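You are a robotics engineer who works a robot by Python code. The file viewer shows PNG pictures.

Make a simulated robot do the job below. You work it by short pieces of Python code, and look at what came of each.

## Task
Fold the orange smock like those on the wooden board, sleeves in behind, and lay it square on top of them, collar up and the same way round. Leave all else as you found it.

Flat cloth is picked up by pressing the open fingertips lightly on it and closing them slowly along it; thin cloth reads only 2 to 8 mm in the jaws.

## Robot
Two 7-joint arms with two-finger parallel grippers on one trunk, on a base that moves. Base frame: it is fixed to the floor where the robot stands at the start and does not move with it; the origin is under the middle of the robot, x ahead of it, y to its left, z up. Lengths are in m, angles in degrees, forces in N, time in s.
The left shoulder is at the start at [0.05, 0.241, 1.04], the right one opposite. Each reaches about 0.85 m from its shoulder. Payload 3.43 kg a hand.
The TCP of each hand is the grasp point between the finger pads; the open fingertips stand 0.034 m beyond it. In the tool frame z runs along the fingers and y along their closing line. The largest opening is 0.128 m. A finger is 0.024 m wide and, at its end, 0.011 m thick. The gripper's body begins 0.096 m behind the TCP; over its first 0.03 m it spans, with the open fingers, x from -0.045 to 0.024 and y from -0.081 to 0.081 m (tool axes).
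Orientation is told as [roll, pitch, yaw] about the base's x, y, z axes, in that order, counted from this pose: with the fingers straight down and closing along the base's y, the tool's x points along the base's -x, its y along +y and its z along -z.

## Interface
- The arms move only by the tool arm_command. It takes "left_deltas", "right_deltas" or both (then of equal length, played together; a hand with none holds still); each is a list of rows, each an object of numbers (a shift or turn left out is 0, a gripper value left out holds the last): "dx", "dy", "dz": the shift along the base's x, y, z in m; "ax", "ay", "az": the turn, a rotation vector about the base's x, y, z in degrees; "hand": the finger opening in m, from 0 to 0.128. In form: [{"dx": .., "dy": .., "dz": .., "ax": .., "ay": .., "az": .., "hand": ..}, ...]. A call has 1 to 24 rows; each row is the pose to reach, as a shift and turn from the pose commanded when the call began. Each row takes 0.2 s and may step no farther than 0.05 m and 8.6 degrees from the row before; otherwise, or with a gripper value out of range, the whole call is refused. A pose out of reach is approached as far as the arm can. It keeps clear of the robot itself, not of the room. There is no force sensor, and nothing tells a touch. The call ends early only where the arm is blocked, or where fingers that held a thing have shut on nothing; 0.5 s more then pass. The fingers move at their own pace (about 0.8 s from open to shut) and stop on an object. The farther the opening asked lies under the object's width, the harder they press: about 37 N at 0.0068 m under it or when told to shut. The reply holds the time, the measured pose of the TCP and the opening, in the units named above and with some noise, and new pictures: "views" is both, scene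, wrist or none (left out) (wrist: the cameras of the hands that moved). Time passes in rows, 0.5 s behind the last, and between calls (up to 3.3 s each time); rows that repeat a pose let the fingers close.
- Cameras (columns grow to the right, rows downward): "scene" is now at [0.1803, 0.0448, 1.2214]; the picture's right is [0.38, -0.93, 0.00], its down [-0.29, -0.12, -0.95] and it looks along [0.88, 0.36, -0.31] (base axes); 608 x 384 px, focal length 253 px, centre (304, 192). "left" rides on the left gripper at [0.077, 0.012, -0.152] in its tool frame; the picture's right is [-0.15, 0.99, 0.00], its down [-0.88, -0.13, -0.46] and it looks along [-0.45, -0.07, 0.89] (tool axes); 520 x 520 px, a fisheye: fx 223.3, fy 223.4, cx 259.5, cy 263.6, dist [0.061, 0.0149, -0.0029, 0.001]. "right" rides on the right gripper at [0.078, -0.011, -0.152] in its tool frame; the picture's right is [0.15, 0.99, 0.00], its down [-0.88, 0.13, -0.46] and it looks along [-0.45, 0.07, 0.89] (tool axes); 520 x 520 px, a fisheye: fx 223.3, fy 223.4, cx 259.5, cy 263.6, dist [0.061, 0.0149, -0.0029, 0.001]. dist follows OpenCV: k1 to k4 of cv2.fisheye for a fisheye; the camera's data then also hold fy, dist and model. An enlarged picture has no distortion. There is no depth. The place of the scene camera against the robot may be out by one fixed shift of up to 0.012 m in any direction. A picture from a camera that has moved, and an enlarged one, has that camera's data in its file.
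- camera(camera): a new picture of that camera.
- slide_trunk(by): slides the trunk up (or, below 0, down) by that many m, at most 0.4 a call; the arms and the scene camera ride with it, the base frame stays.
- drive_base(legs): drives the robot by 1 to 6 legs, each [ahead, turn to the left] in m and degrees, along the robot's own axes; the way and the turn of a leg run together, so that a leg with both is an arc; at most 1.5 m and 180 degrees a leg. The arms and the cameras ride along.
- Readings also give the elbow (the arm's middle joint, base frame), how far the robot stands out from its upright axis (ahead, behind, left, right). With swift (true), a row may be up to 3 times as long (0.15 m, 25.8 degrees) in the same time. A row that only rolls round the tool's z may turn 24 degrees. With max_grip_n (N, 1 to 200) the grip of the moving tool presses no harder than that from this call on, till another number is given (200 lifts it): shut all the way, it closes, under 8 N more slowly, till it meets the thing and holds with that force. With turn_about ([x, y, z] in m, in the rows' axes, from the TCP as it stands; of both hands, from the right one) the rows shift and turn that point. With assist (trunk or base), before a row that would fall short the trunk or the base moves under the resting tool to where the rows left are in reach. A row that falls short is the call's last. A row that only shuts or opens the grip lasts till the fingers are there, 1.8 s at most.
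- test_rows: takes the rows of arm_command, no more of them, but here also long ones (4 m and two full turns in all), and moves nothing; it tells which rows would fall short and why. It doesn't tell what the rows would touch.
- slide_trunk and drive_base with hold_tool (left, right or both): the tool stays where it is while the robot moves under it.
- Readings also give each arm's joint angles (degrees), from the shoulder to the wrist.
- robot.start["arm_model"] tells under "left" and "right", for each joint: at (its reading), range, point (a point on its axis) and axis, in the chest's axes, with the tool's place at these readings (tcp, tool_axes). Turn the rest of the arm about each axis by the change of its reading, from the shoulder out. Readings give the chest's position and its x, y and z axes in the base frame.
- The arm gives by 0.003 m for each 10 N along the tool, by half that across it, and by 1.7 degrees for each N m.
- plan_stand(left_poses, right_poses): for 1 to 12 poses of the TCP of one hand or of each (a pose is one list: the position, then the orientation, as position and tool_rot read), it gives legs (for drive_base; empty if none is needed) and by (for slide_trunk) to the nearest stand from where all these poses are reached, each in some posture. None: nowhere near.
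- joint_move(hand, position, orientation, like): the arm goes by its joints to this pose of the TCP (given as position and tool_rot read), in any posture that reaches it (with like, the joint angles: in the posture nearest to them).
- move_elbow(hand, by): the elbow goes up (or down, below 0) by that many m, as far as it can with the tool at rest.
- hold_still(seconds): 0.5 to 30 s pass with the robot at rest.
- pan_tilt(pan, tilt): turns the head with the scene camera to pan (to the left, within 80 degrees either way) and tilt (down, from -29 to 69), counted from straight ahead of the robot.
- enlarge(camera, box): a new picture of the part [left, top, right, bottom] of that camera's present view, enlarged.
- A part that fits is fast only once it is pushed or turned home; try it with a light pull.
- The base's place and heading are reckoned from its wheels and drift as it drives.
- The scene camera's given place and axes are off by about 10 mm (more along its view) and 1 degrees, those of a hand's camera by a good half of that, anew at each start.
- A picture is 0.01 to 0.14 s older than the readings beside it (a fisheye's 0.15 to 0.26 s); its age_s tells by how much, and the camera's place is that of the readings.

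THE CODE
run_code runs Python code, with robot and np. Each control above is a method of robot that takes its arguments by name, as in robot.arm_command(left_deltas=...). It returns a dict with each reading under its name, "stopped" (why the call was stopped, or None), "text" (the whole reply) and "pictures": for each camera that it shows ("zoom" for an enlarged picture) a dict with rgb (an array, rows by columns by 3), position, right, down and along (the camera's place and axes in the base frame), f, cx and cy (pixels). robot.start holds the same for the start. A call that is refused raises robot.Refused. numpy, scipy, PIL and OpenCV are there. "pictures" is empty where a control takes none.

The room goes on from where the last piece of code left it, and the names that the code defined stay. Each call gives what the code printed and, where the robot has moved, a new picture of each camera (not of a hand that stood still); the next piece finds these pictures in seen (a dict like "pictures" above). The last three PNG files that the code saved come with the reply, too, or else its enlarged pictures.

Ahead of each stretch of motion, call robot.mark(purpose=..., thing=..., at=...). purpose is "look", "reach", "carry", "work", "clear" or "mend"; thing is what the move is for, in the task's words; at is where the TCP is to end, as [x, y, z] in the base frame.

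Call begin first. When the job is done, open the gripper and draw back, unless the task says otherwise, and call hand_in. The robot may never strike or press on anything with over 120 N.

Request:
begin()

```text
The code runs in /workdir/runs/start0.
time: 0.0
left_position: [0.3139, 0.3521, 0.9613]
left_tool_rot: [0.0, 0.0, 0.0]
left_width: 0.128
left_joint angles: [1.7, 115.0, 18.2, 122.9, 121.7, -91.8, 37.1]
left_elbow: [0.065, 0.519, 1.177]
right_position: [0.3719, 0.0238, 0.9698]
right_tool_rot: [0.0, 0.0, 0.0]
right_width: 0.128
right_joint angles: [100.4, 6.6, -70.9, 93.1, -77.9, 109.4, -89.7]
right_elbow: [0.354, -0.258, 1.102]
trunk travel left (down, up): [-0.211, 0.19]
robot x, y, heading: [-0.0013, -0.0013, -0.0]
stands out: [0.42, 0.28, 0.59, 0.32]
chest position: [-0.0, -0.0, 1.04]
chest axes: [[1.0, 0.0, 0.0], [0.0, 1.0, 0.0], [0.0, 0.0, 1.0]]
head pan, tilt: [22.1, 17.9]
at 0 s; pictures: scene, right, left
```

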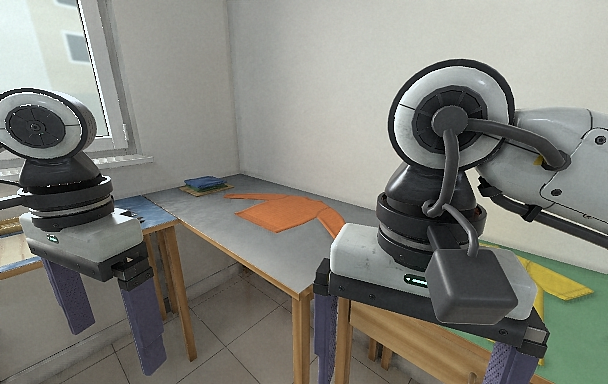

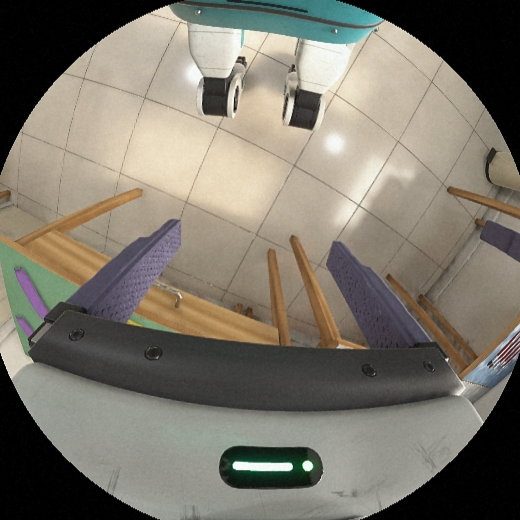

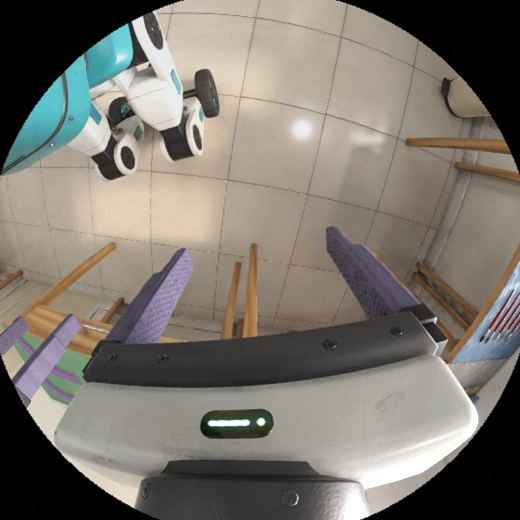

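```python
print(robot.start.keys())
for k,v in robot.start.items():
    if k not in('pictures','text'): print(k,v)
p=robot.start['pictures']['scene']
print({k:v for k,v in p.items() if k!='rgb'})
r=robot.enlarge(camera='scene',box=[160,150,360,276])
r=robot.enlarge(camera='scene',box=[170,160,250,210])
```

```text
dict_keys(['stopped', 'text', 'time', 'left_position', 'left_tool_rot', 'left_width', 'left_joint angles', 'left_elbow', 'right_position', 'right_tool_rot', 'right_width', 'right_joint angles', 'right_elbow', 'trunk travel left (down, up)', 'robot x, y, heading', 'stands out', 'chest position', 'chest axes', 'head pan, tilt', 'pictures', 'arm_model'])
stopped None
time 0.0
left_position [0.3139, 0.3521, 0.9613]
left_tool_rot [0.0, 0.0, 0.0]
left_width 0.128
left_joint angles [1.7, 115.0, 18.2, 122.9, 121.7, -91.8, 37.1]
left_elbow [0.065, 0.519, 1.177]
right_position [0.3719, 0.0238, 0.9698]
right_tool_rot [0.0, 0.0, 0.0]
right_width 0.128
right_joint angles [100.4, 6.6, -70.9, 93.1, -77.9, 109.4, -89.7]
right_elbow [0.354, -0.258, 1.102]
trunk travel left (down, up) [-0.211, 0.19]
robot x, y, heading [-0.0013, -0.0013, -0.0]
stands out [0.42, 0.28, 0.59, 0.32]
chest position [-0.0, -0.0, 1.04]
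chest axes [[1.0, 0.0, 0.0], [0.0, 1.0, 0.0], [0.0, 0.0, 1.0]]
head pan, tilt [22.1, 17.9]
arm_model {'left': {'at': [1.72, 115.05, 18.19, 122.91, 121.67, -91.8, 37.08], 'range': [[-66.0, 170.0], [-23.0, 147.0], [-147.0, 147.0], [2.0, 144.0], [-164.0, 164.0], [-115.0, 115.0], [-172.0, 172.0]], 'point': [[0.05, 0.1768, 0.0], [0.05, 0.2412, 0.0], [0.0488, 0.3254, 0.0394], [0.0649, 0.5193, 0.1374], [0.1514, 0.4752, 0.1509], [0.314, 0.3522, 0.1573], [0.314, 0.3522, 0.1023]], 'axis': [[0.0, -1.0, 0.0], [0.9996, 0.0, 0.03], [0.0127, -0.9059, -0.4232], [0.3379, 0.4022, -0.8509], [-0.797, 0.6032, -0.0313], [-0.6035, -0.7974, 0.0005], [0.0004, 0.0003, 1.0]], 'slides': [False, False, False, False, False, False, False], 'tcp': [0.3139, 0.3521, -0.0787], 'tool_axes': [[-1.0, 0.0008, 0.0004], [0.0008, 1.0, -0.0003], [-0.0004, -0.0003, -1.0]]}, 'right': {'at': [100.41, 6.59, -70.9, 93.08, -77.93, 109.36, -89.69], 'range': [[-66.0, 170.0], [-23.0, 147.0], [-147.0, 147.0], [2.0, 144.0], [-164.0, 164.0], [-115.0, 115.0], [-172.0, 172.0]], 'point': [[0.05, -0.1767, 0.0], [0.05, -0.2411, 0.0], [0.1409, -0.2518, 0.0167], [0.3538, -0.2579, 0.0625], [0.3729, -0.1686, 0.0982], [0.3719, 0.0238, 0.1658], [0.3719, 0.0238, 0.1108]], 'axis': [[0.0, -1.0, 0.0], [0.1807, 0.0, -0.9835], [0.977, -0.1147, 0.1795], [-0.2077, -0.3251, 0.9226], [-0.005, 0.9435, 0.3313], [-1.0, -0.0053, -0.0002], [0.0002, -0.0002, -1.0]], 'slides': [False, False, False, False, False, False, False], 'tcp': [0.3719, 0.0238, -0.0702], 'tool_axes': [[-1.0, 0.0002, -0.0002], [0.0002, 1.0, -0.0002], [0.0002, -0.0002, -1.0]]}}
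{'position': array([0.1803, 0.0448, 1.2214]), 'right': array([ 0.3761, -0.9266,  0.    ]), 'down': array([-0.2852, -0.1158, -0.9515]), 'along': array([ 0.8816,  0.3579, -0.3078]), 'f': 252.9, 'cx': 304.0, 'cy': 192.0, 'age_s': 0.033}
at 0 s; pictures: 002_zoom.png, 003_zoom.png
```

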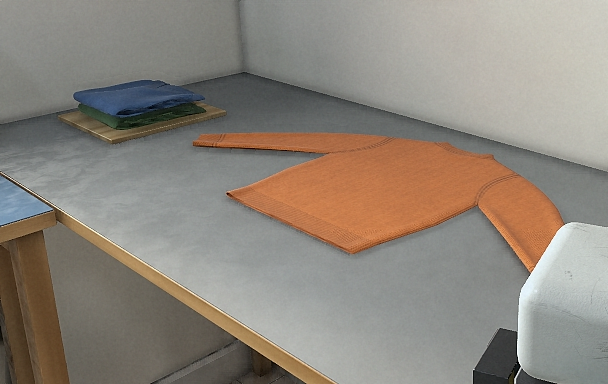

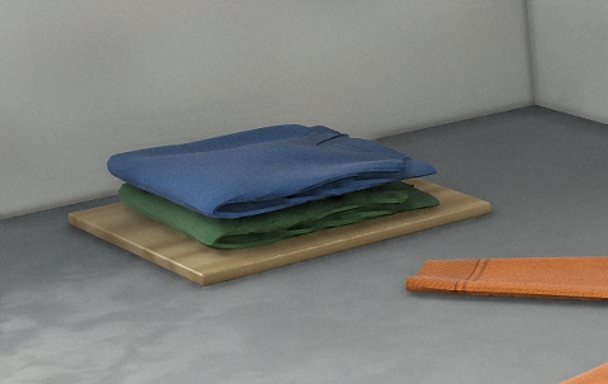

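```python
import cv2, pickle
from PIL import Image
def ray(p,u,v):
    if 'dist' in p and p.get('model','')!='' and 'fish' in str(p.get('model')):
        K=np.array([[p['f'],0,p['cx']],[0,p['fy'],p['cy']],[0,0,1.]])
        x,y=cv2.fisheye.undistortPoints(np.array([[[u,v]]],float),K,np.array(p['dist'],float))[0,0]
    else:
        x=(u-p['cx'])/p['f']; y=(v-p['cy'])/p.get('fy',p['f'])
    d=np.array(p['along'])+x*np.array(p['right'])+y*np.array(p['down'])
    return d/np.linalg.norm(d)
def onz(p,u,v,z):
    d=ray(p,u,v); o=np.array(p['position']); return o+d*(z-o[2])/d[2]
def proj(p,X):
    X=np.atleast_2d(np.array(X,float))-np.array(p['position'])
    c=np.stack([X@np.array(p['right']),X@np.array(p['down']),X@np.array(p['along'])],1)
    if 'dist' in p and 'fish' in str(p.get('model')):
        r=np.hypot(c[:,0],c[:,1]); th=np.arctan2(r,c[:,2]); k=p['dist']
        td=th*(1+k[0]*th**2+k[1]*th**4+k[2]*th**6+k[3]*th**8)
        return np.stack([p['cx']+p['f']*td*c[:,0]/r,p['cy']+p['fy']*td*c[:,1]/r],1)
    return np.stack([p['cx']+p['f']*c[:,0]/c[:,2],p['cy']+p.get('fy',p['f'])*c[:,1]/c[:,2]],1)
S0=robot.start['pictures']['scene']
print({k:v for k,v in robot.start['pictures']['left'].items() if k!='rgb'})
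robot.mark(purpose='look',thing='floor and tables by the orange smock',at=[0.3139,0.3521,0.9613])
r=robot.pan_tilt(pan=42,tilt=32)
S1=r['pictures']['scene']
print(r['text'])
Image.fromarray(S1['rgb']).resize((1216,768),Image.LANCZOS).save('a.png')
```

```text
{'position': array([0.237 , 0.3627, 1.1137]), 'right': array([ 0.1468,  0.9891, -0.0015]), 'down': array([ 0.8805, -0.13  ,  0.4559]), 'along': array([ 0.4508, -0.0682, -0.89  ]), 'f': 223.3, 'cx': 259.5, 'cy': 263.6, 'fy': 223.4, 'dist': array([ 0.061 ,  0.0149, -0.0029,  0.001 ]), 'model': 'fisheye', 'age_s': 0.209}
time: 1.2
left_position: [0.3139, 0.3521, 0.9613]
left_tool_rot: [0.0, 0.0, 0.0]
left_width: 0.128
left_joint angles: [1.7, 115.1, 18.2, 122.9, 121.7, -91.8, 37.1]
left_elbow: [0.065, 0.519, 1.177]
right_position: [0.3719, 0.0238, 0.9698]
right_tool_rot: [0.0, 0.0, 0.0]
right_width: 0.128
right_joint angles: [100.4, 6.6, -70.9, 93.1, -77.9, 109.4, -89.7]
right_elbow: [0.354, -0.258, 1.102]
trunk travel left (down, up): [-0.211, 0.19]
robot x, y, heading: [-0.0013, -0.0013, -0.0]
stands out: [0.42, 0.28, 0.59, 0.32]
chest position: [-0.0, -0.0, 1.04]
chest axes: [[1.0, 0.0, 0.0], [0.0, 1.0, 0.0], [0.0, 0.0, 1.0]]
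head pan, tilt: [41.9, 31.9]
at 1 s; pictures: scene, a.png
```

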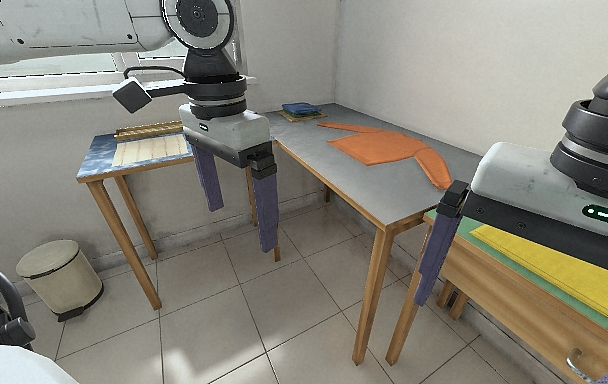

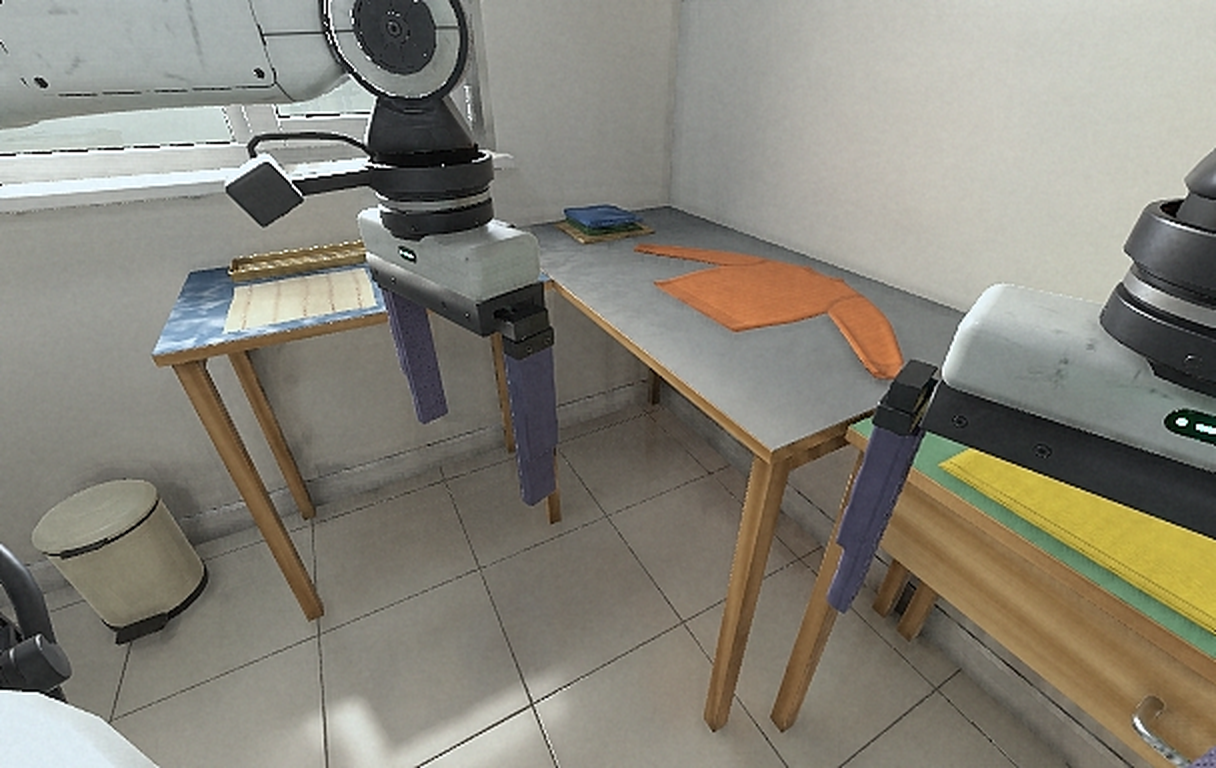

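```python
print({k:v for k,v in S1.items() if k!='rgb'})
f=onz(S1,716/2,730/2,0); print('foot',f)
for n,(u,v) in dict(blueleg=(315,618),blueleg2=(556,522),blueleg3=(510,451),greyback=(654,404),bin=(135,640),green=(783,730)).items(): print(n,onz(S1,u/2,v/2,0))
for z in (0.70,0.72,0.74,0.76,0.78,0.8):
    print(z,'corner',onz(S1,771/2,451/2,z).round(3),onz(S0,299,293,z).round(3),'junction',onz(S1,552/2,281/2,z).round(3),'far',onz(S1,668/2,207/2,z).round(3),'blue',onz(S1,153/2,355/2,z).round(3))
r=robot.enlarge(camera='scene',box=[260,80,470,213])
```

```text
{'position': array([0.1538, 0.0752, 1.1929]), 'right': array([ 0.6674, -0.7447,  0.    ]), 'down': array([-0.3936, -0.3527, -0.8489]), 'along': array([ 0.6322,  0.5665, -0.5285]), 'f': 252.9, 'cx': 304.0, 'cy': 192.0, 'age_s': 0.024}
foot [0.69739783 0.25396213 0.        ]
blueleg [0.23602066 1.15607785 0.        ]
blueleg2 [0.86974807 0.93338609 0.        ]
blueleg3 [0.99271656 1.31112867 0.        ]
greyback [1.59133569 1.10417078 0.        ]
bin [-0.08416045  1.42527297  0.        ]
green [0.79247479 0.1478731  0.        ]
0.7 corner [0.765 0.29  0.7  ] [0.757 0.295 0.7  ] junction [1.039 1.074 0.7  ] far [1.962 1.356 0.7  ] blue [0.21  1.366 0.7  ]
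0.72 corner [0.74  0.282 0.72 ] [0.735 0.285 0.72 ] junction [1.003 1.034 0.72 ] far [1.889 1.304 0.72 ] blue [0.207 1.314 0.72 ]
0.74 corner [0.716 0.273 0.74 ] [0.712 0.276 0.74 ] junction [0.967 0.993 0.74 ] far [1.815 1.252 0.74 ] blue [0.205 1.261 0.74 ]
0.76 corner [0.691 0.264 0.76 ] [0.69  0.266 0.76 ] junction [0.931 0.953 0.76 ] far [1.742 1.2   0.76 ] blue [0.203 1.209 0.76 ]
0.78 corner [0.666 0.255 0.78 ] [0.668 0.257 0.78 ] junction [0.895 0.912 0.78 ] far [1.669 1.148 0.78 ] blue [0.201 1.157 0.78 ]
0.8 corner [0.641 0.247 0.8  ] [0.646 0.247 0.8  ] junction [0.859 0.872 0.8  ] far [1.595 1.096 0.8  ] blue [0.198 1.104 0.8  ]
at 1 s; pictures: 006_zoom.png
```

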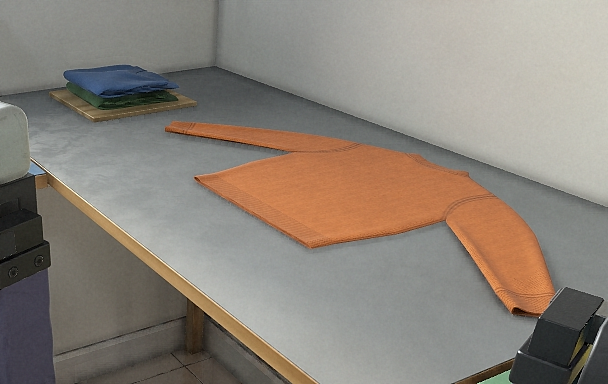

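```python
Z1=r['pictures']['zoom']
zt=0.775
O=np.array([0.675,0.26]); A=np.array([0.944,-0.331]); Sv=np.array([0.331,0.944])
def T(p): q=np.array(p[:2])-O; return np.round([q@A,q@Sv],3)
for n,(u,v) in dict(hemL=(195,178),hemR=(309,248),pitL=(293,152),pitR=(446,221),cuffL=(166,129),cuffR1=(513,313),cuffR2=(548,316),shL=(360,144),shR=(497,197),neckL=(418,155),neckR=(467,173),b1=(94,121),b2=(196,105),b3=(50,96),junction=(47,175),far=(216,67),edge=(318,383)).items():
    P=onz(Z1,u,v,zt); print(n,P.round(3),T(P))
L=robot.start['pictures']['left']; R=robot.start['pictures']['right']
for n,p,u,v,z in [('wheel',L,207,92,0.08),('wheelfront',L,213,117,0.08),('knee',L,185,160,0.3),('kneeR',R,305,130,0.3),('kneeR',R,305,130,0.5)]: print(n,onz(p,u,v,z))
r=robot.enlarge(camera='scene',box=[272,92,336,132])
r=robot.enlarge(camera='scene',box=[360,115,440,165])
r=robot.enlarge(camera='left',box=[0,0,260,260])
```

```text
hemL [1.051 0.736 0.775] [0.198 0.574]
hemR [0.949 0.472 0.775] [0.188 0.29 ]
pitL [1.265 0.686 0.775] [0.416 0.597]
pitR [1.152 0.373 0.775] [0.413 0.264]
cuffL [1.22  0.934 0.775] [0.292 0.817]
cuffR1 [0.955 0.22  0.775] [0.277 0.055]
cuffR2 [0.974 0.189 0.775] [0.306 0.032]
shL [1.383 0.619 0.775] [0.55  0.573]
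shR [1.29  0.35  0.775] [0.551 0.289]
neckL [1.395 0.517 0.775] [0.595 0.481]
neckR [1.363 0.422 0.775] [0.596 0.38 ]
b1 [1.166 1.071 0.775] [0.195 0.929]
b2 [1.39  0.992 0.775] [0.433 0.928]
b3 [1.235 1.271 0.775] [0.194 1.14 ]
junction [0.903 0.921 0.775] [-0.004  0.7  ]
far [1.697 1.164 0.775] [0.666 1.192]
edge [0.695 0.316 0.775] [0.    0.059]
wheel [-0.085625    0.18259431  0.08      ]
wheelfront [0.02988799 0.1894666  0.08      ]
knee [0.20010373 0.09852564 0.3       ]
kneeR [0.1763662 0.1515278 0.3      ]
kneeR [0.20514755 0.11744119 0.5       ]
at 1 s; pictures: 007_zoom.png, 008_zoom.png, 009_zoom.png
```

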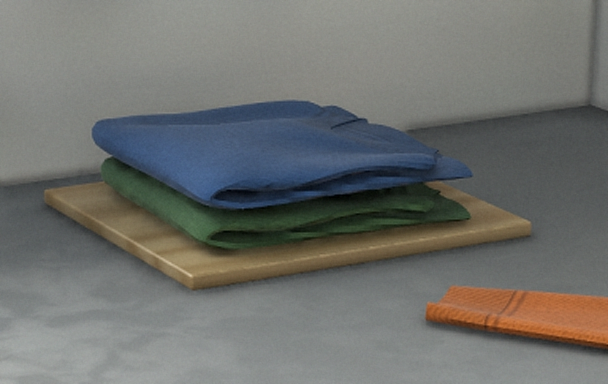

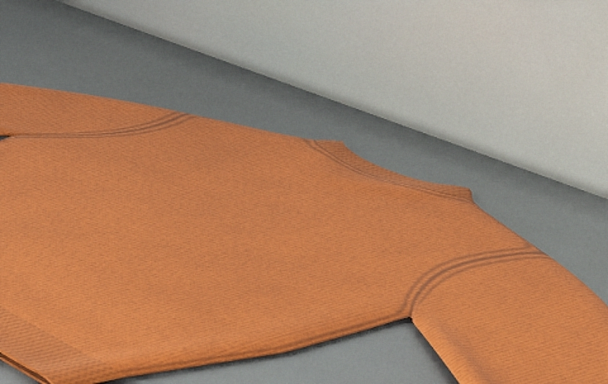

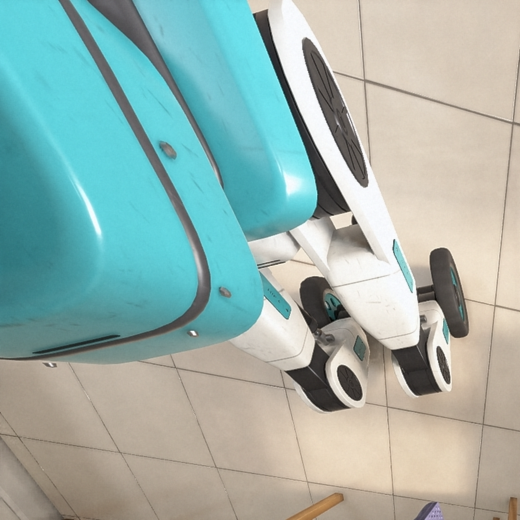

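```python
ZL=r['pictures']['zoom']
r=robot.enlarge(camera='right',box=[150,0,410,200]); ZR=r['pictures']['zoom']
print({k:v for k,v in ZL.items() if k!='rgb'}); print({k:v for k,v in ZR.items() if k!='rgb'},ZR['rgb'].shape)
def tri(*obs):
    M=np.zeros((3,3)); b=np.zeros(3)
    for p,u,v in obs:
        d=ray(p,u,v); o=np.array(p['position']); Pm=np.eye(3)-np.outer(d,d); M+=Pm; b+=Pm@o
    X=np.linalg.solve(M,b)
    e=[np.linalg.norm(np.cross(X-np.array(p['position']),ray(p,u,v))) for p,u,v in obs]
    return X.round(4),np.round(e,4)
print(tri((ZL,193,333),(R,337,31)),tri((ZL,50,364),(R,201,13)))
print('knee',tri((L,182,160),(R,303,129)),tri((L,118,178),(R,217,116)))
```

```text
{'position': array([0.237 , 0.3627, 1.1137]), 'right': array([ 0.1469,  0.9891, -0.0015]), 'down': array([ 0.8805, -0.1301,  0.4559]), 'along': array([ 0.4508, -0.0682, -0.89  ]), 'f': 242.1, 'cx': 518.9, 'cy': 518.9, 'age_s': 0.201}
{'position': array([0.2946, 0.0115, 1.1216]), 'right': array([-0.1464,  0.9893, -0.0013]), 'down': array([0.8801, 0.1309, 0.4562]), 'along': array([ 0.4514,  0.0656, -0.8898]), 'f': 121.2, 'cx': 259.8, 'cy': 259.8, 'age_s': 0.173} (520, 520, 3)
(array([0.1364, 0.0763, 0.8469]), array([0.0092, 0.0092])) (array([ 0.138 , -0.0776,  0.8466]), array([0.0091, 0.0091]))
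knee (array([0.1975, 0.126 , 0.418 ]), array([0.0059, 0.0059])) (array([ 0.1933, -0.135 ,  0.387 ]), array([0.0078, 0.0078]))
at 1 s; pictures: 010_zoom.png
```

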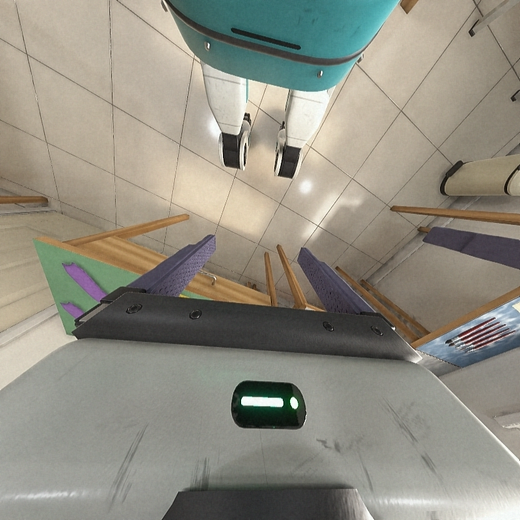

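```python
robot.mark(purpose='reach',thing='orange smock',at=[0.90,0.66,0.97])
h=70.7
r=robot.drive_base(legs=[[0.1*np.radians(h),h],[0.591,0],[0.204*np.pi/2,-90]])
print(r['text'])
r=robot.pan_tilt(pan=15,tilt=40)
S2=r['pictures']['scene']
Image.fromarray(S2['rgb']).resize((1216,768),Image.LANCZOS).save('a.png')
```

```text
time: 11.4
left_position: [0.9733, 0.9661, 0.961]
left_tool_rot: [0.0, 0.0, -19.6]
left_width: 0.128
left_joint angles: [1.7, 115.0, 18.1, 123.0, 121.6, -91.8, 37.1]
left_elbow: [0.795, 1.207, 1.177]
right_position: [0.9178, 0.6372, 0.9695]
right_tool_rot: [0.0, 0.0, -19.6]
right_width: 0.128
right_joint angles: [100.4, 6.7, -70.9, 93.2, -77.9, 109.3, -89.6]
right_elbow: [0.807, 0.378, 1.102]
trunk travel left (down, up): [-0.211, 0.19]
robot x, y, heading: [0.56, 0.7379, -19.6]
stands out: [0.42, 0.28, 0.59, 0.32]
chest position: [0.5597, 0.7397, 1.04]
chest axes: [[0.9421, -0.3352, 0.0003], [0.3352, 0.9421, 0.0], [-0.0003, 0.0001, 1.0]]
head pan, tilt: [41.9, 31.9]
cut short: leg 3
at 13 s; pictures: scene, right, left, a.png
```

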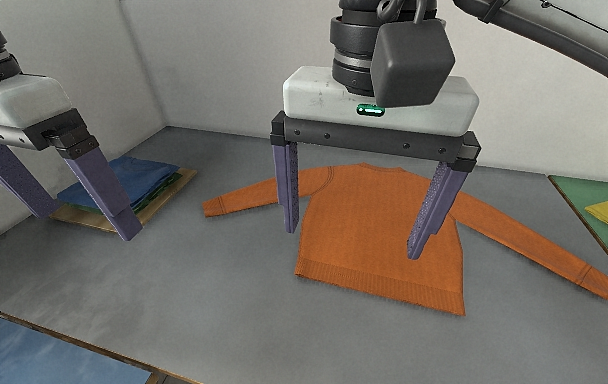

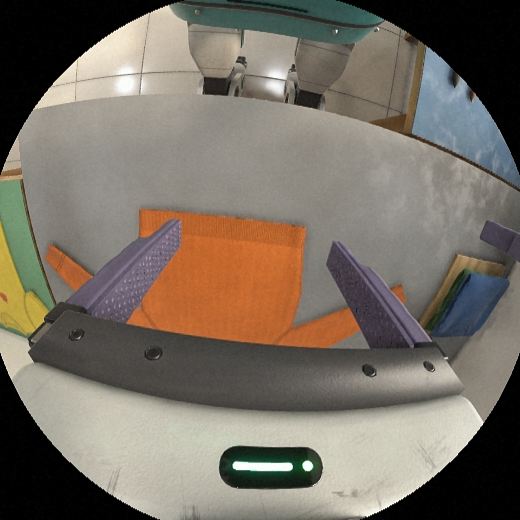

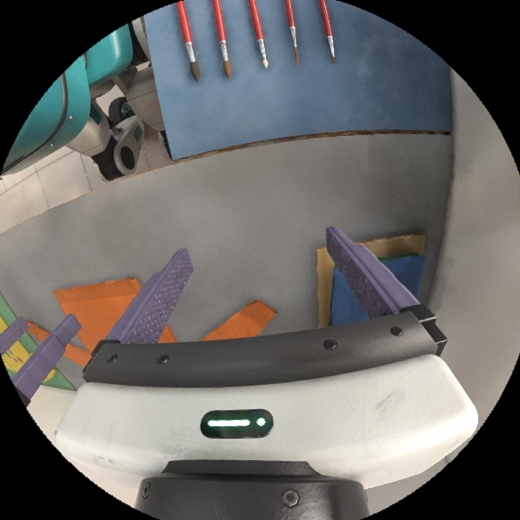

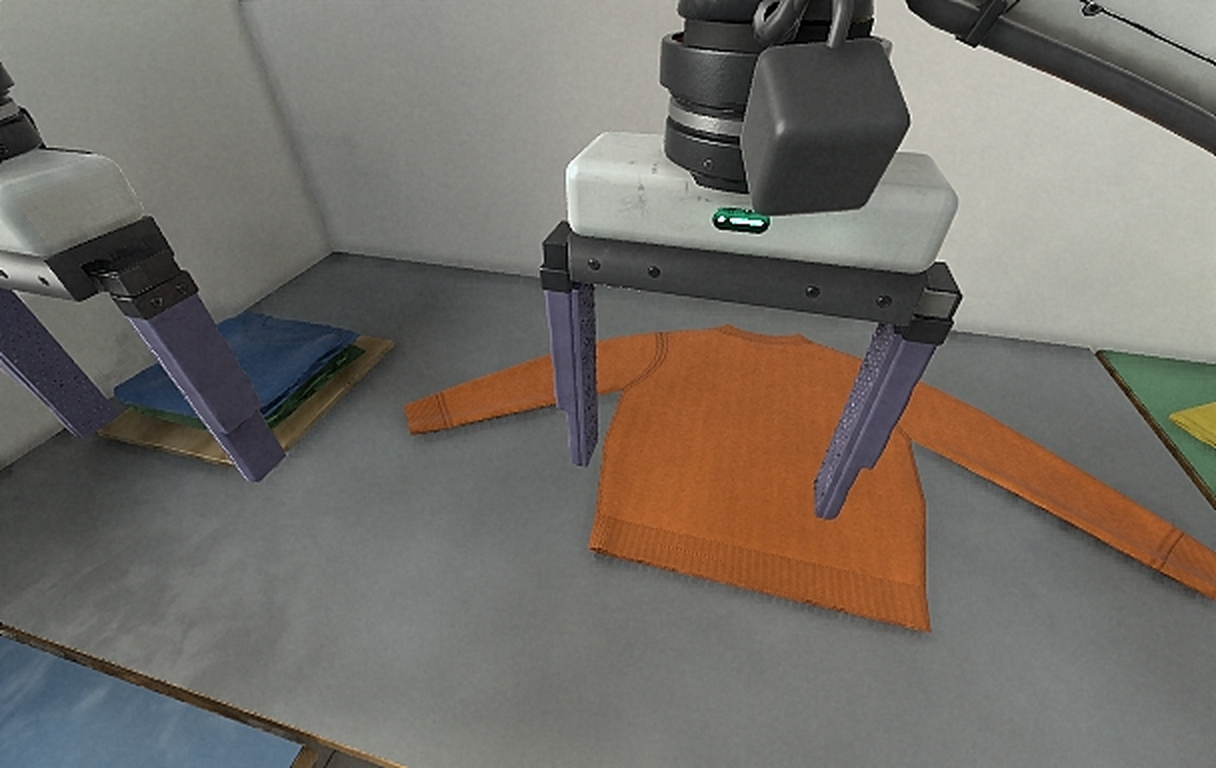

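```python
L2=seen['left']; R2=seen['right']; S2=seen['scene']
print(tri((S2,590/2,549/2),(R2,305,227),(L2,138,278)))
print(tri((S2,931/2,631/2),(R2,139,209),(L2,54,292)))
print('cuff',tri((S2,411/2,434/2),(R2,403,285),(L2,258,299)))
print('board',tri((S2,100/2,436/2),(L2,425,233)), tri((R2,457,254),(L2,317,248)))
print('junction',tri((S2,305/2,745/2),(R2,412,135),(L2,172,160)))
def big(p,name,k=2): Image.fromarray(p['rgb']).resize((p['rgb'].shape[1]*k,p['rgb'].shape[0]*k),Image.LANCZOS).save(name)
ZL2=robot.enlarge(camera='left',box=[290,200,460,370])['pictures']['zoom']
ZR2=robot.enlarge(camera='right',box=[400,230,520,350])['pictures']['zoom']
ZS2=robot.enlarge(camera='scene',box=[40,140,210,247])['pictures']['zoom']
```

```text
(array([0.9716, 0.7033, 0.7814]), array([0.007 , 0.0093, 0.003 ]))
(array([0.8857, 0.4384, 0.7736]), array([0.0053, 0.0114, 0.0063]))
cuff (array([1.1128, 0.8863, 0.7942]), array([0.0082, 0.0049, 0.0036]))
board (array([1.1337, 1.2029, 0.8002]), array([0.0057, 0.0057])) (array([1.0656, 1.0181, 0.7927]), array([0.0023, 0.0023]))
junction (array([0.8425, 0.8915, 0.7928]), array([0.0043, 0.0075, 0.0036]))
at 13 s; pictures: 014_zoom.png, 015_zoom.png, 016_zoom.png
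```

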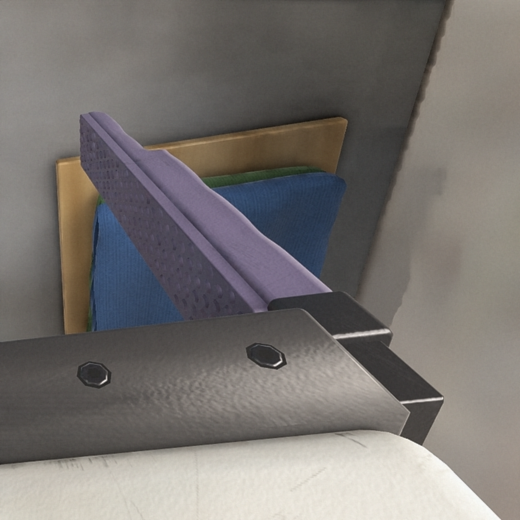

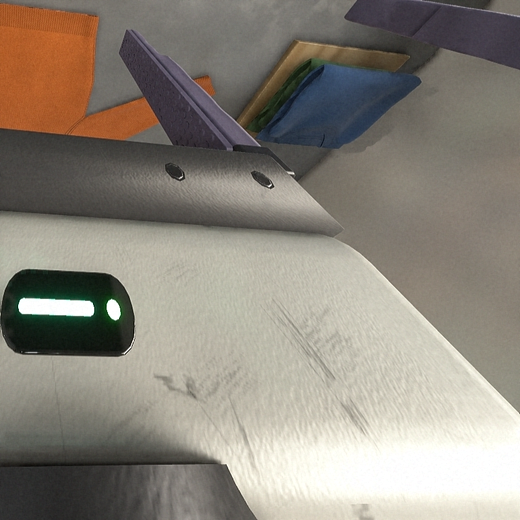

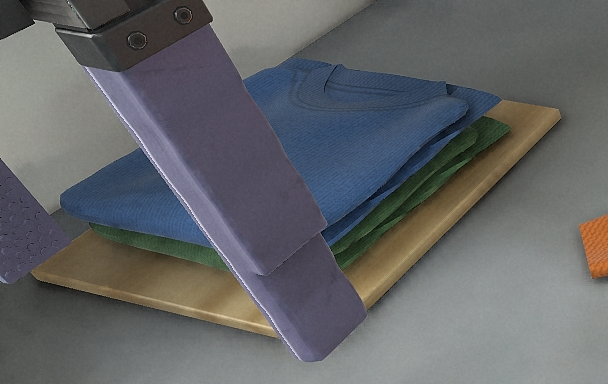

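```python
zt=0.78
O=np.array([0.56,0.7379]); th0=np.radians(-19.6); A=np.array([np.cos(th0),np.sin(th0)]); Sv=np.array([-np.sin(th0),np.cos(th0)])
def T(p):
    q=np.array(p[:2])-O
    return np.round([q@A,q@Sv]+([p[2]] if len(p)>2 else []),4)
def B(a,s,z=None):
    q=O+a*A+s*Sv
    return np.array([q[0],q[1],z]) if z is not None else q
for n,p,u,v in [('edge',R2,23,111),('edge',R2,130,96),('edge',R2,260,99),('edge',R2,400,131),('edgeL',L2,10,229),('edgeL',L2,110,180),('edgeL',L2,172,160),('edgeL',L2,400,129),('blue',L2,172,158),('blue',L2,143,16),('blueR',R2,412,135),('blueR',R2,425,48),('wall',L2,451,130),('wall',L2,447,280),('far',S2,333/2,252/2),('far',S2,1095/2,350/2)]:
    print(n,T(onz(p,u,v,zt)))
for n,p,u,v in [('hemL',R2,305,227),('hemL',L2,138,278),('hemL',S2,295,274.5),('hemR',R2,139,209),('hemR',L2,54,292),('hemR',S2,465.5,315.5)]:
    print(n,T(onz(p,u,v,zt+0.004)))
ZL3=robot.enlarge(camera='left',box=[20,0,260,240])['pictures']['zoom']
ZR3=robot.enlarge(camera='right',box=[260,0,460,170])['pictures']['zoom']
```

```text
edge [ 0.2166 -0.4442  0.78  ]
edge [ 0.216 -0.196  0.78 ]
edge [0.2123 0.001  0.78  ]
edge [0.206  0.2205 0.78  ]
edgeL [ 0.2347 -0.2105  0.78  ]
edgeL [0.219  0.1211 0.78  ]
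edgeL [0.2169 0.2365 0.78  ]
edgeL [0.2097 0.5834 0.78  ]
blue [0.214  0.2372 0.78  ]
blue [-0.0152  0.2318  0.78  ]
blueR [0.2048 0.2441 0.78  ]
blueR [0.0547 0.2386 0.78  ]
wall [0.2063 0.6887 0.78  ]
wall [0.5046 0.7359 0.78  ]
far [0.8587 0.7196 0.78  ]
far [ 0.8669 -0.4569  0.78  ]
hemL [0.39   0.0999 0.784 ]
hemL [0.4001 0.1098 0.784 ]
hemL [0.4056 0.1077 0.784 ]
hemR [ 0.3947 -0.1734  0.784 ]
hemR [ 0.4069 -0.1522  0.784 ]
hemR [ 0.4055 -0.1646  0.784 ]
at 13 s; pictures: 017_zoom.png, 018_zoom.png
```

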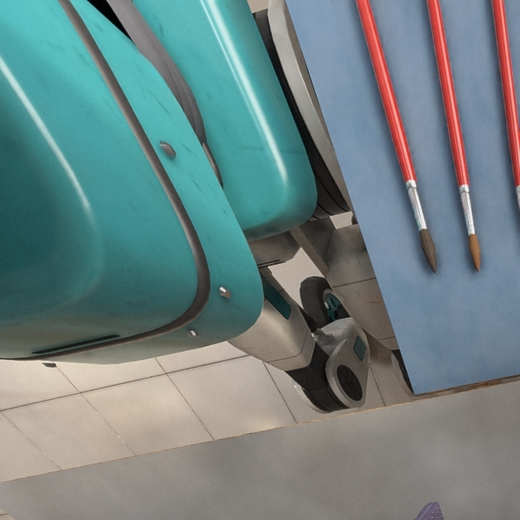

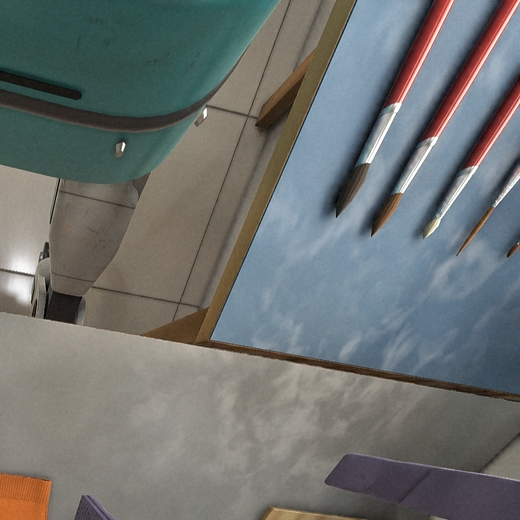

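```python
def tt(*o):
    X,e=tri(*o); return T(X),e
print('NL',tt((ZL2,346,178),(ZS2,62,200),(ZR2,421,76)))
print('NR',tt((ZL2,100,207),(ZR2,325,65)))
print('boardNL',tt((ZL2,347,118),(ZS2,31,272),(ZR2,410,55)))
print('boardNR',tt((ZL2,57,162),(ZR2,297,41)))
print('collarL',tt((ZS2,333,65),(ZR2,324,146)))
for z in (0.82,0.83,0.84):
    print(z,[ (n,T(onz(ZS2,u,v,z))[:2]) for n,(u,v) in dict(NL=(62,200),shR=(468,103),lowR=(501,100),FL=(290,58),cL=(333,65),cR=(446,83),side=(330,228)).items()])
print([ (n,T(onz(ZS2,u,v,0.792))[:2]) for n,(u,v) in dict(NL=(31,272),FR=(560,109),R=(366,297)).items()])
```

```text
NL (array([0.4004, 0.5952, 0.8483]), array([0.004 , 0.011 , 0.0091]))
NR (array([0.403 , 0.4514, 0.8336]), array([0.0021, 0.0021]))
boardNL (array([0.3792, 0.6216, 0.808 ]), array([0.004 , 0.0094, 0.007 ]))
boardNR (array([0.383 , 0.4318, 0.7953]), array([0.0024, 0.0024]))
collarL (array([0.5407, 0.5257, 0.8648]), array([0.0061, 0.0061]))
0.82 [('NL', array([0.4347, 0.6524])), ('shR', array([0.5869, 0.4816])), ('lowR', array([0.596 , 0.4617])), ('FL', array([0.6033, 0.6473])), ('cL', array([0.6035, 0.6091])), ('cR', array([0.6044, 0.513 ])), ('side', array([0.4558, 0.4765]))]
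0.83 [('NL', array([0.4273, 0.6349])), ('shR', array([0.5753, 0.4689])), ('lowR', array([0.5841, 0.4496])), ('FL', array([0.5912, 0.63  ])), ('cL', array([0.5914, 0.5929])), ('cR', array([0.5923, 0.4994])), ('side', array([0.4478, 0.464 ]))]
0.84 [('NL', array([0.42  , 0.6175])), ('shR', array([0.5637, 0.4563])), ('lowR', array([0.5723, 0.4375])), ('FL', array([0.5791, 0.6127])), ('cL', array([0.5793, 0.5766])), ('cR', array([0.5802, 0.4859])), ('side', array([0.4399, 0.4514]))]
[('NL', array([0.3996, 0.6544])), ('FR', array([0.6303, 0.4461])), ('R', array([0.4342, 0.4463]))]
at 13 s; pictures: none, as the robot has not moved
```

```python
from scipy.spatial.transform import Rotation as Rot, Slerp
from scipy.interpolate import PchipInterpolator, CubicSpline
R0=Rot.from_matrix(np.diag([-1.,1,-1])); RW=Rot.from_euler('z',th0)
CMD={}; LAST={}
def sync(r,hands=('left','right')):
    for h in hands:
        CMD[h]=dict(p=T(r[h+'_position']).astype(float),R=RW.inv()*Rot.from_euler('xyz',r[h+'_tool_rot'],degrees=True),w=CMD.get(h,{}).get('w',r[h+'_width']))
def ori(yaw=0,tilt=0,azim=0):
    # yaw about the vertical, then lean the fingers by tilt toward azimuth azim (table frame)
    ax=np.array([np.sin(np.radians(azim)),-np.cos(np.radians(azim)),0])
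    return Rot.from_rotvec(ax*np.radians(tilt))*Rot.from_euler('z',yaw,degrees=True)
def axes(Rr): return (Rr*R0).as_matrix()
def path(h,wps,start=None):
    # wps: list of (rows, p, R, w); smooth curve through them
    c=start or CMD[h]; ts=[0]; P=[c['p']]; Rs=[c['R']]; W=[c['w']]
    for n,p,Rr,w in wps:
        ts.append(ts[-1]+n); P.append(P[-1] if p is None else np.array(p,float)); Rs.append(Rs[-1] if Rr is None else Rr); W.append(W[-1] if w is None else w)
    t=np.arange(1,ts[-1]+1)
    Pi=PchipInterpolator(ts,np.array(P))(t) if len(ts)>2 else np.array([P[0]+(P[1]-P[0])*k/ts[-1] for k in t])
    Ri=Slerp(ts,Rot.concatenate(Rs))(t); Wi=np.interp(t,ts,W)
    return [dict(p=Pi[i],R=Ri[i],w=float(Wi[i])) for i in range(len(t))]
def rows(h,seq,c=None):
    c=c or CMD[h]; out=[]
    for q in seq:
        d=RW.apply(q['p']-c['p']); a=RW.apply((q['R']*c['R'].inv()).as_rotvec(degrees=True))
        out.append(dict(dx=float(d[0]),dy=float(d[1]),dz=float(d[2]),ax=float(a[0]),ay=float(a[1]),az=float(a[2]),hand=float(np.clip(q['w'],0,0.128))))
    return out
def steps(h,seq):
    s=[CMD[h]]+seq
    return round(max(np.linalg.norm(b['p']-a['p']) for a,b in zip(s,s[1:])),4),round(max(np.degrees((b['R']*a['R'].inv()).magnitude()) for a,b in zip(s,s[1:])),1)
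def pad(seqs):
    n=max(len(s) for s in seqs.values())
    return {h:s+[s[-1]]*(n-len(s)) for h,s in seqs.items()},n
def test(**seqs):
    seqs,n=pad(seqs); idx=np.unique(np.linspace(0,n-1,min(n,24)).round().astype(int))
    print({h:steps(h,s) for h,s in seqs.items()},n)
    r=robot.test_rows(**{h+'_deltas':rows(h,[s[i] for i in idx]) for h,s in seqs.items()})
    print(r['text']); return r
def show(r):
    for h in('left','right'):
        print(h,'at',T(r[h+'_position']),'cmd',CMD[h]['p'].round(4),'rot',(RW.inv()*Rot.from_euler('xyz',r[h+'_tool_rot'],degrees=True)).as_euler('xyz',degrees=True).round(1),'w',r[h+'_width'],'q',r[h+'_joint angles'],'elbow',T(r[h+'_elbow']))
    print('t',r['time'],'chest',T(r['chest position']),'stopped',r['stopped'])
def go(views='none',grip=None,**seqs):
    seqs,n=pad(seqs)
    for h,s in seqs.items():
        d,a=steps(h,s); assert d<=0.05 and a<=24,(h,d,a)
    k=int(np.ceil(n/24)); cuts=np.linspace(0,n,k+1).round().astype(int)
    for i0,i1 in zip(cuts,cuts[1:]):
        kw={h+'_deltas':rows(h,s[i0:i1]) for h,s in seqs.items()}
        if grip: kw['max_grip_n']=grip
        if i1==n and views!='none': kw['views']=views
        r=robot.arm_command(**kw); LAST['r']=r
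        for h,s in seqs.items(): CMD[h]=dict(s[i1-1])
        if r['stopped'] or 'short' in r['text']:
            print('!!',r['text']); sync(r,seqs.keys()); break
    show(r); return r
print('cuffs',T(onz(R2,50,250,zt)),T(onz(L2,266,306,zt)),T(onz(S2,205,209,zt)))
robot.mark(purpose='reach',thing='orange smock',at=list(B(0.42,0.35,0.96)))
r=robot.drive_base(legs=[[0.045,0]]); print(r['stopped'],r['text']); sync(r)
sl=path('left',[(8,[0.47,0.35,0.90],ori(44),0.05)])
sr=path('right',[(6,[0.45,-0.20,0.965],ori(-22),0.09),(6,[0.47,-0.41,0.90],ori(-44),0.05)])
test(left=sl,right=sr)
```

```text
cuffs [ 0.5016 -0.4161  0.78  ] [0.4957 0.3378 0.78  ] [0.515  0.3532 0.78  ]
None time: 13.8
left_position: [1.0149, 0.9514, 0.9607]
left_tool_rot: [0.0, 0.1, -19.6]
left_width: 0.128
left_joint angles: [1.7, 115.0, 18.1, 123.0, 121.6, -91.7, 37.1]
left_elbow: [0.836, 1.193, 1.177]
right_position: [0.9592, 0.6225, 0.9693]
right_tool_rot: [0.0, 0.0, -19.6]
right_width: 0.128
right_joint angles: [100.4, 6.7, -70.9, 93.2, -77.9, 109.3, -89.6]
right_elbow: [0.848, 0.363, 1.102]
trunk travel left (down, up): [-0.211, 0.19]
robot x, y, heading: [0.5985, 0.7232, -19.6]
stands out: [0.42, 0.28, 0.59, 0.32]
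chest position: [0.6012, 0.725, 1.0399]
chest axes: [[0.9421, -0.3354, -0.0004], [0.3354, 0.9421, 0.0], [0.0004, -0.0001, 1.0]]
head pan, tilt: [15.0, 39.9]
{'left': (np.float64(0.0161), np.float64(5.5)), 'right': (np.float64(0.0392), np.float64(3.7))} 12
every row is in reach
at 14 s; pictures: scene, right, left
```

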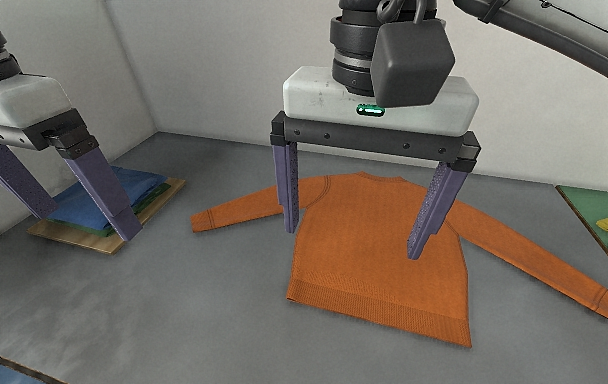

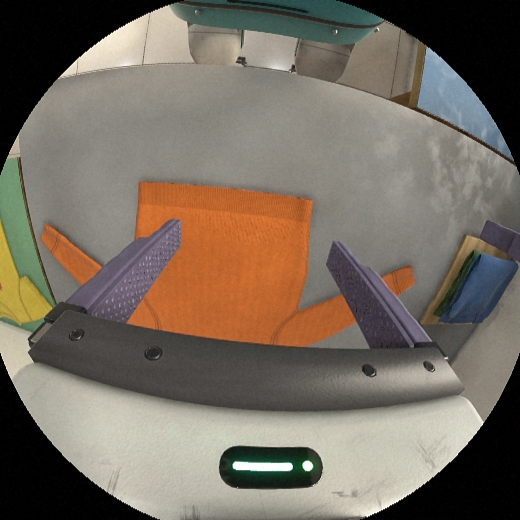

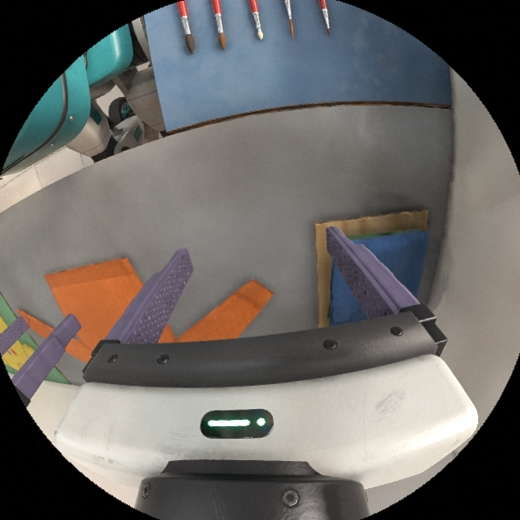

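```python
L3=seen['left']; R3=seen['right']; S3=seen['scene']
sl=path('left',[(12,[0.485,0.345,0.89],ori(44),0.05)])
sr=path('right',[(6,[0.45,-0.20,0.965],ori(-22),0.09),(6,[0.485,-0.41,0.89],ori(-44),0.05)])
robot.mark(purpose='reach',thing='cuffs of the orange smock',at=list(B(0.485,0.345,0.89)))
r=go(left=sl,right=sr)
r=robot.pan_tilt(pan=0,tilt=45)
big(r['pictures']['scene'],'a.png')
```

```text
left at [0.4846 0.3444 0.89  ] cmd [0.485 0.345 0.89 ] rot [ 0.1 -0.4 43.7] w 0.0499 q [-31.0, 134.4, 23.6, 102.6, 124.4, -69.4, 71.2] elbow [0.223  0.4585 1.221 ]
right at [ 0.4848 -0.4107  0.8903] cmd [ 0.485 -0.41   0.89 ] rot [  0.1   0.1 -43.7] w 0.0499 q [103.3, 70.4, -91.0, 96.4, -84.1, 100.9, -109.7] elbow [ 0.2134 -0.5247  1.067 ]
t 16.7 chest [0.0428 0.0018 1.0394] stopped None
at 18 s; pictures: scene, right, left, a.png
```

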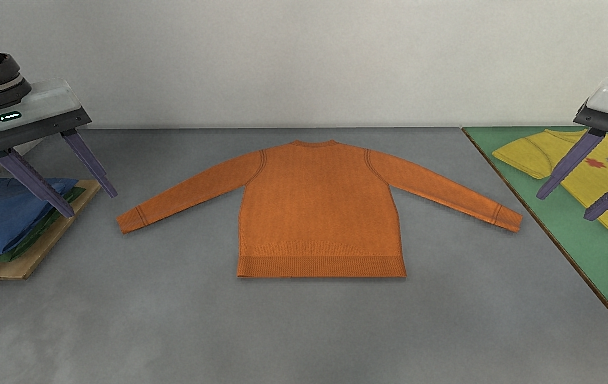

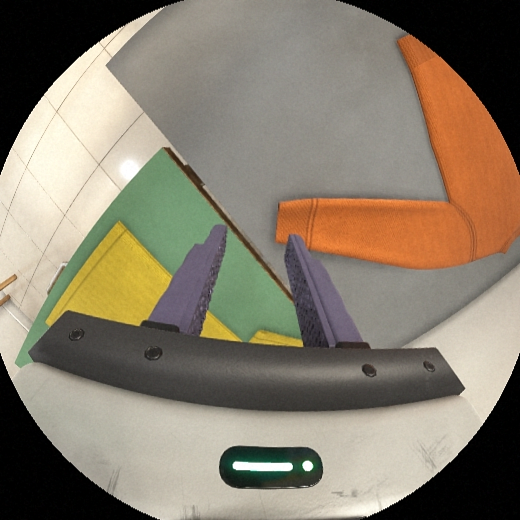

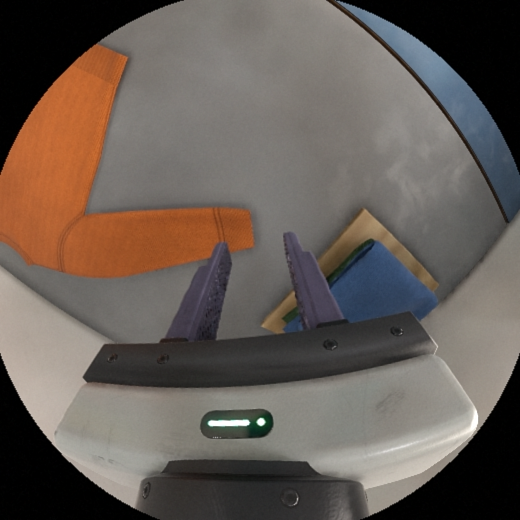

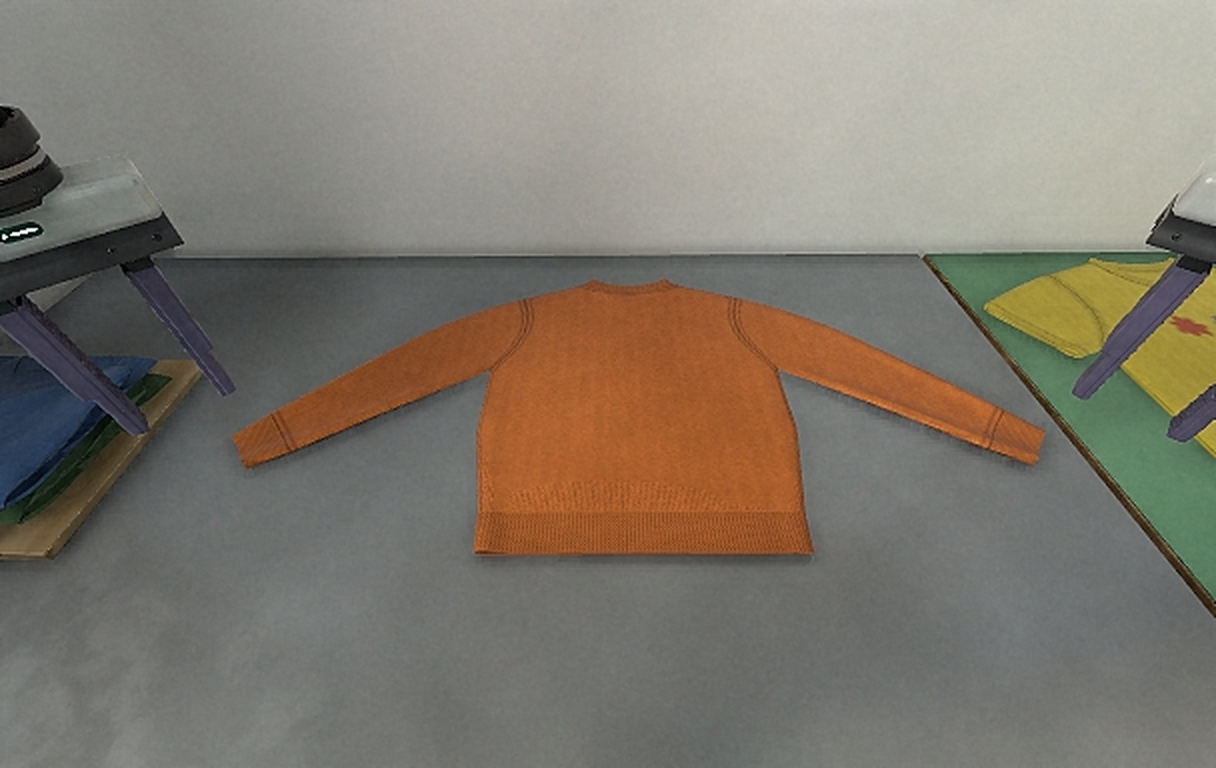

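```python
L4=seen['left']; R4=seen['right']; S4=seen['scene']
def zoom(cam,box): return robot.enlarge(camera=cam,box=box)['pictures']['zoom']
ZL4=zoom('left',[195,175,325,305]); ZR4=zoom('right',[200,170,330,300]); ZL4b=zoom('left',[250,185,450,385])
```

```text
at 18 s; pictures: 025_zoom.png, 026_zoom.png, 027_zoom.png
```

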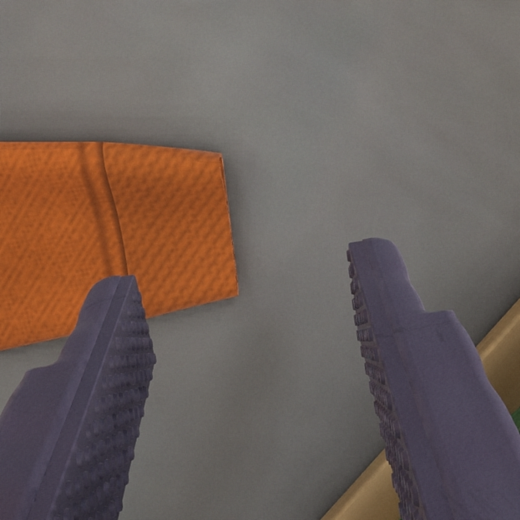

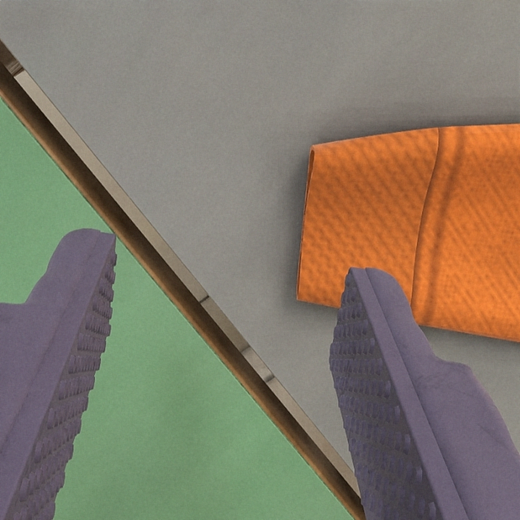

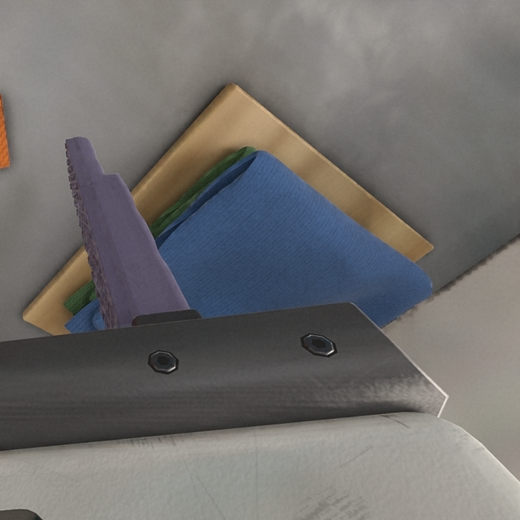

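```python
ZS4a=zoom('scene',[0,165,190,285]); ZS4b=zoom('scene',[470,160,608,247]); ZS4c=zoom('scene',[240,120,390,215])
```

```text
at 18 s; pictures: 028_zoom.png, 029_zoom.png, 030_zoom.png
```

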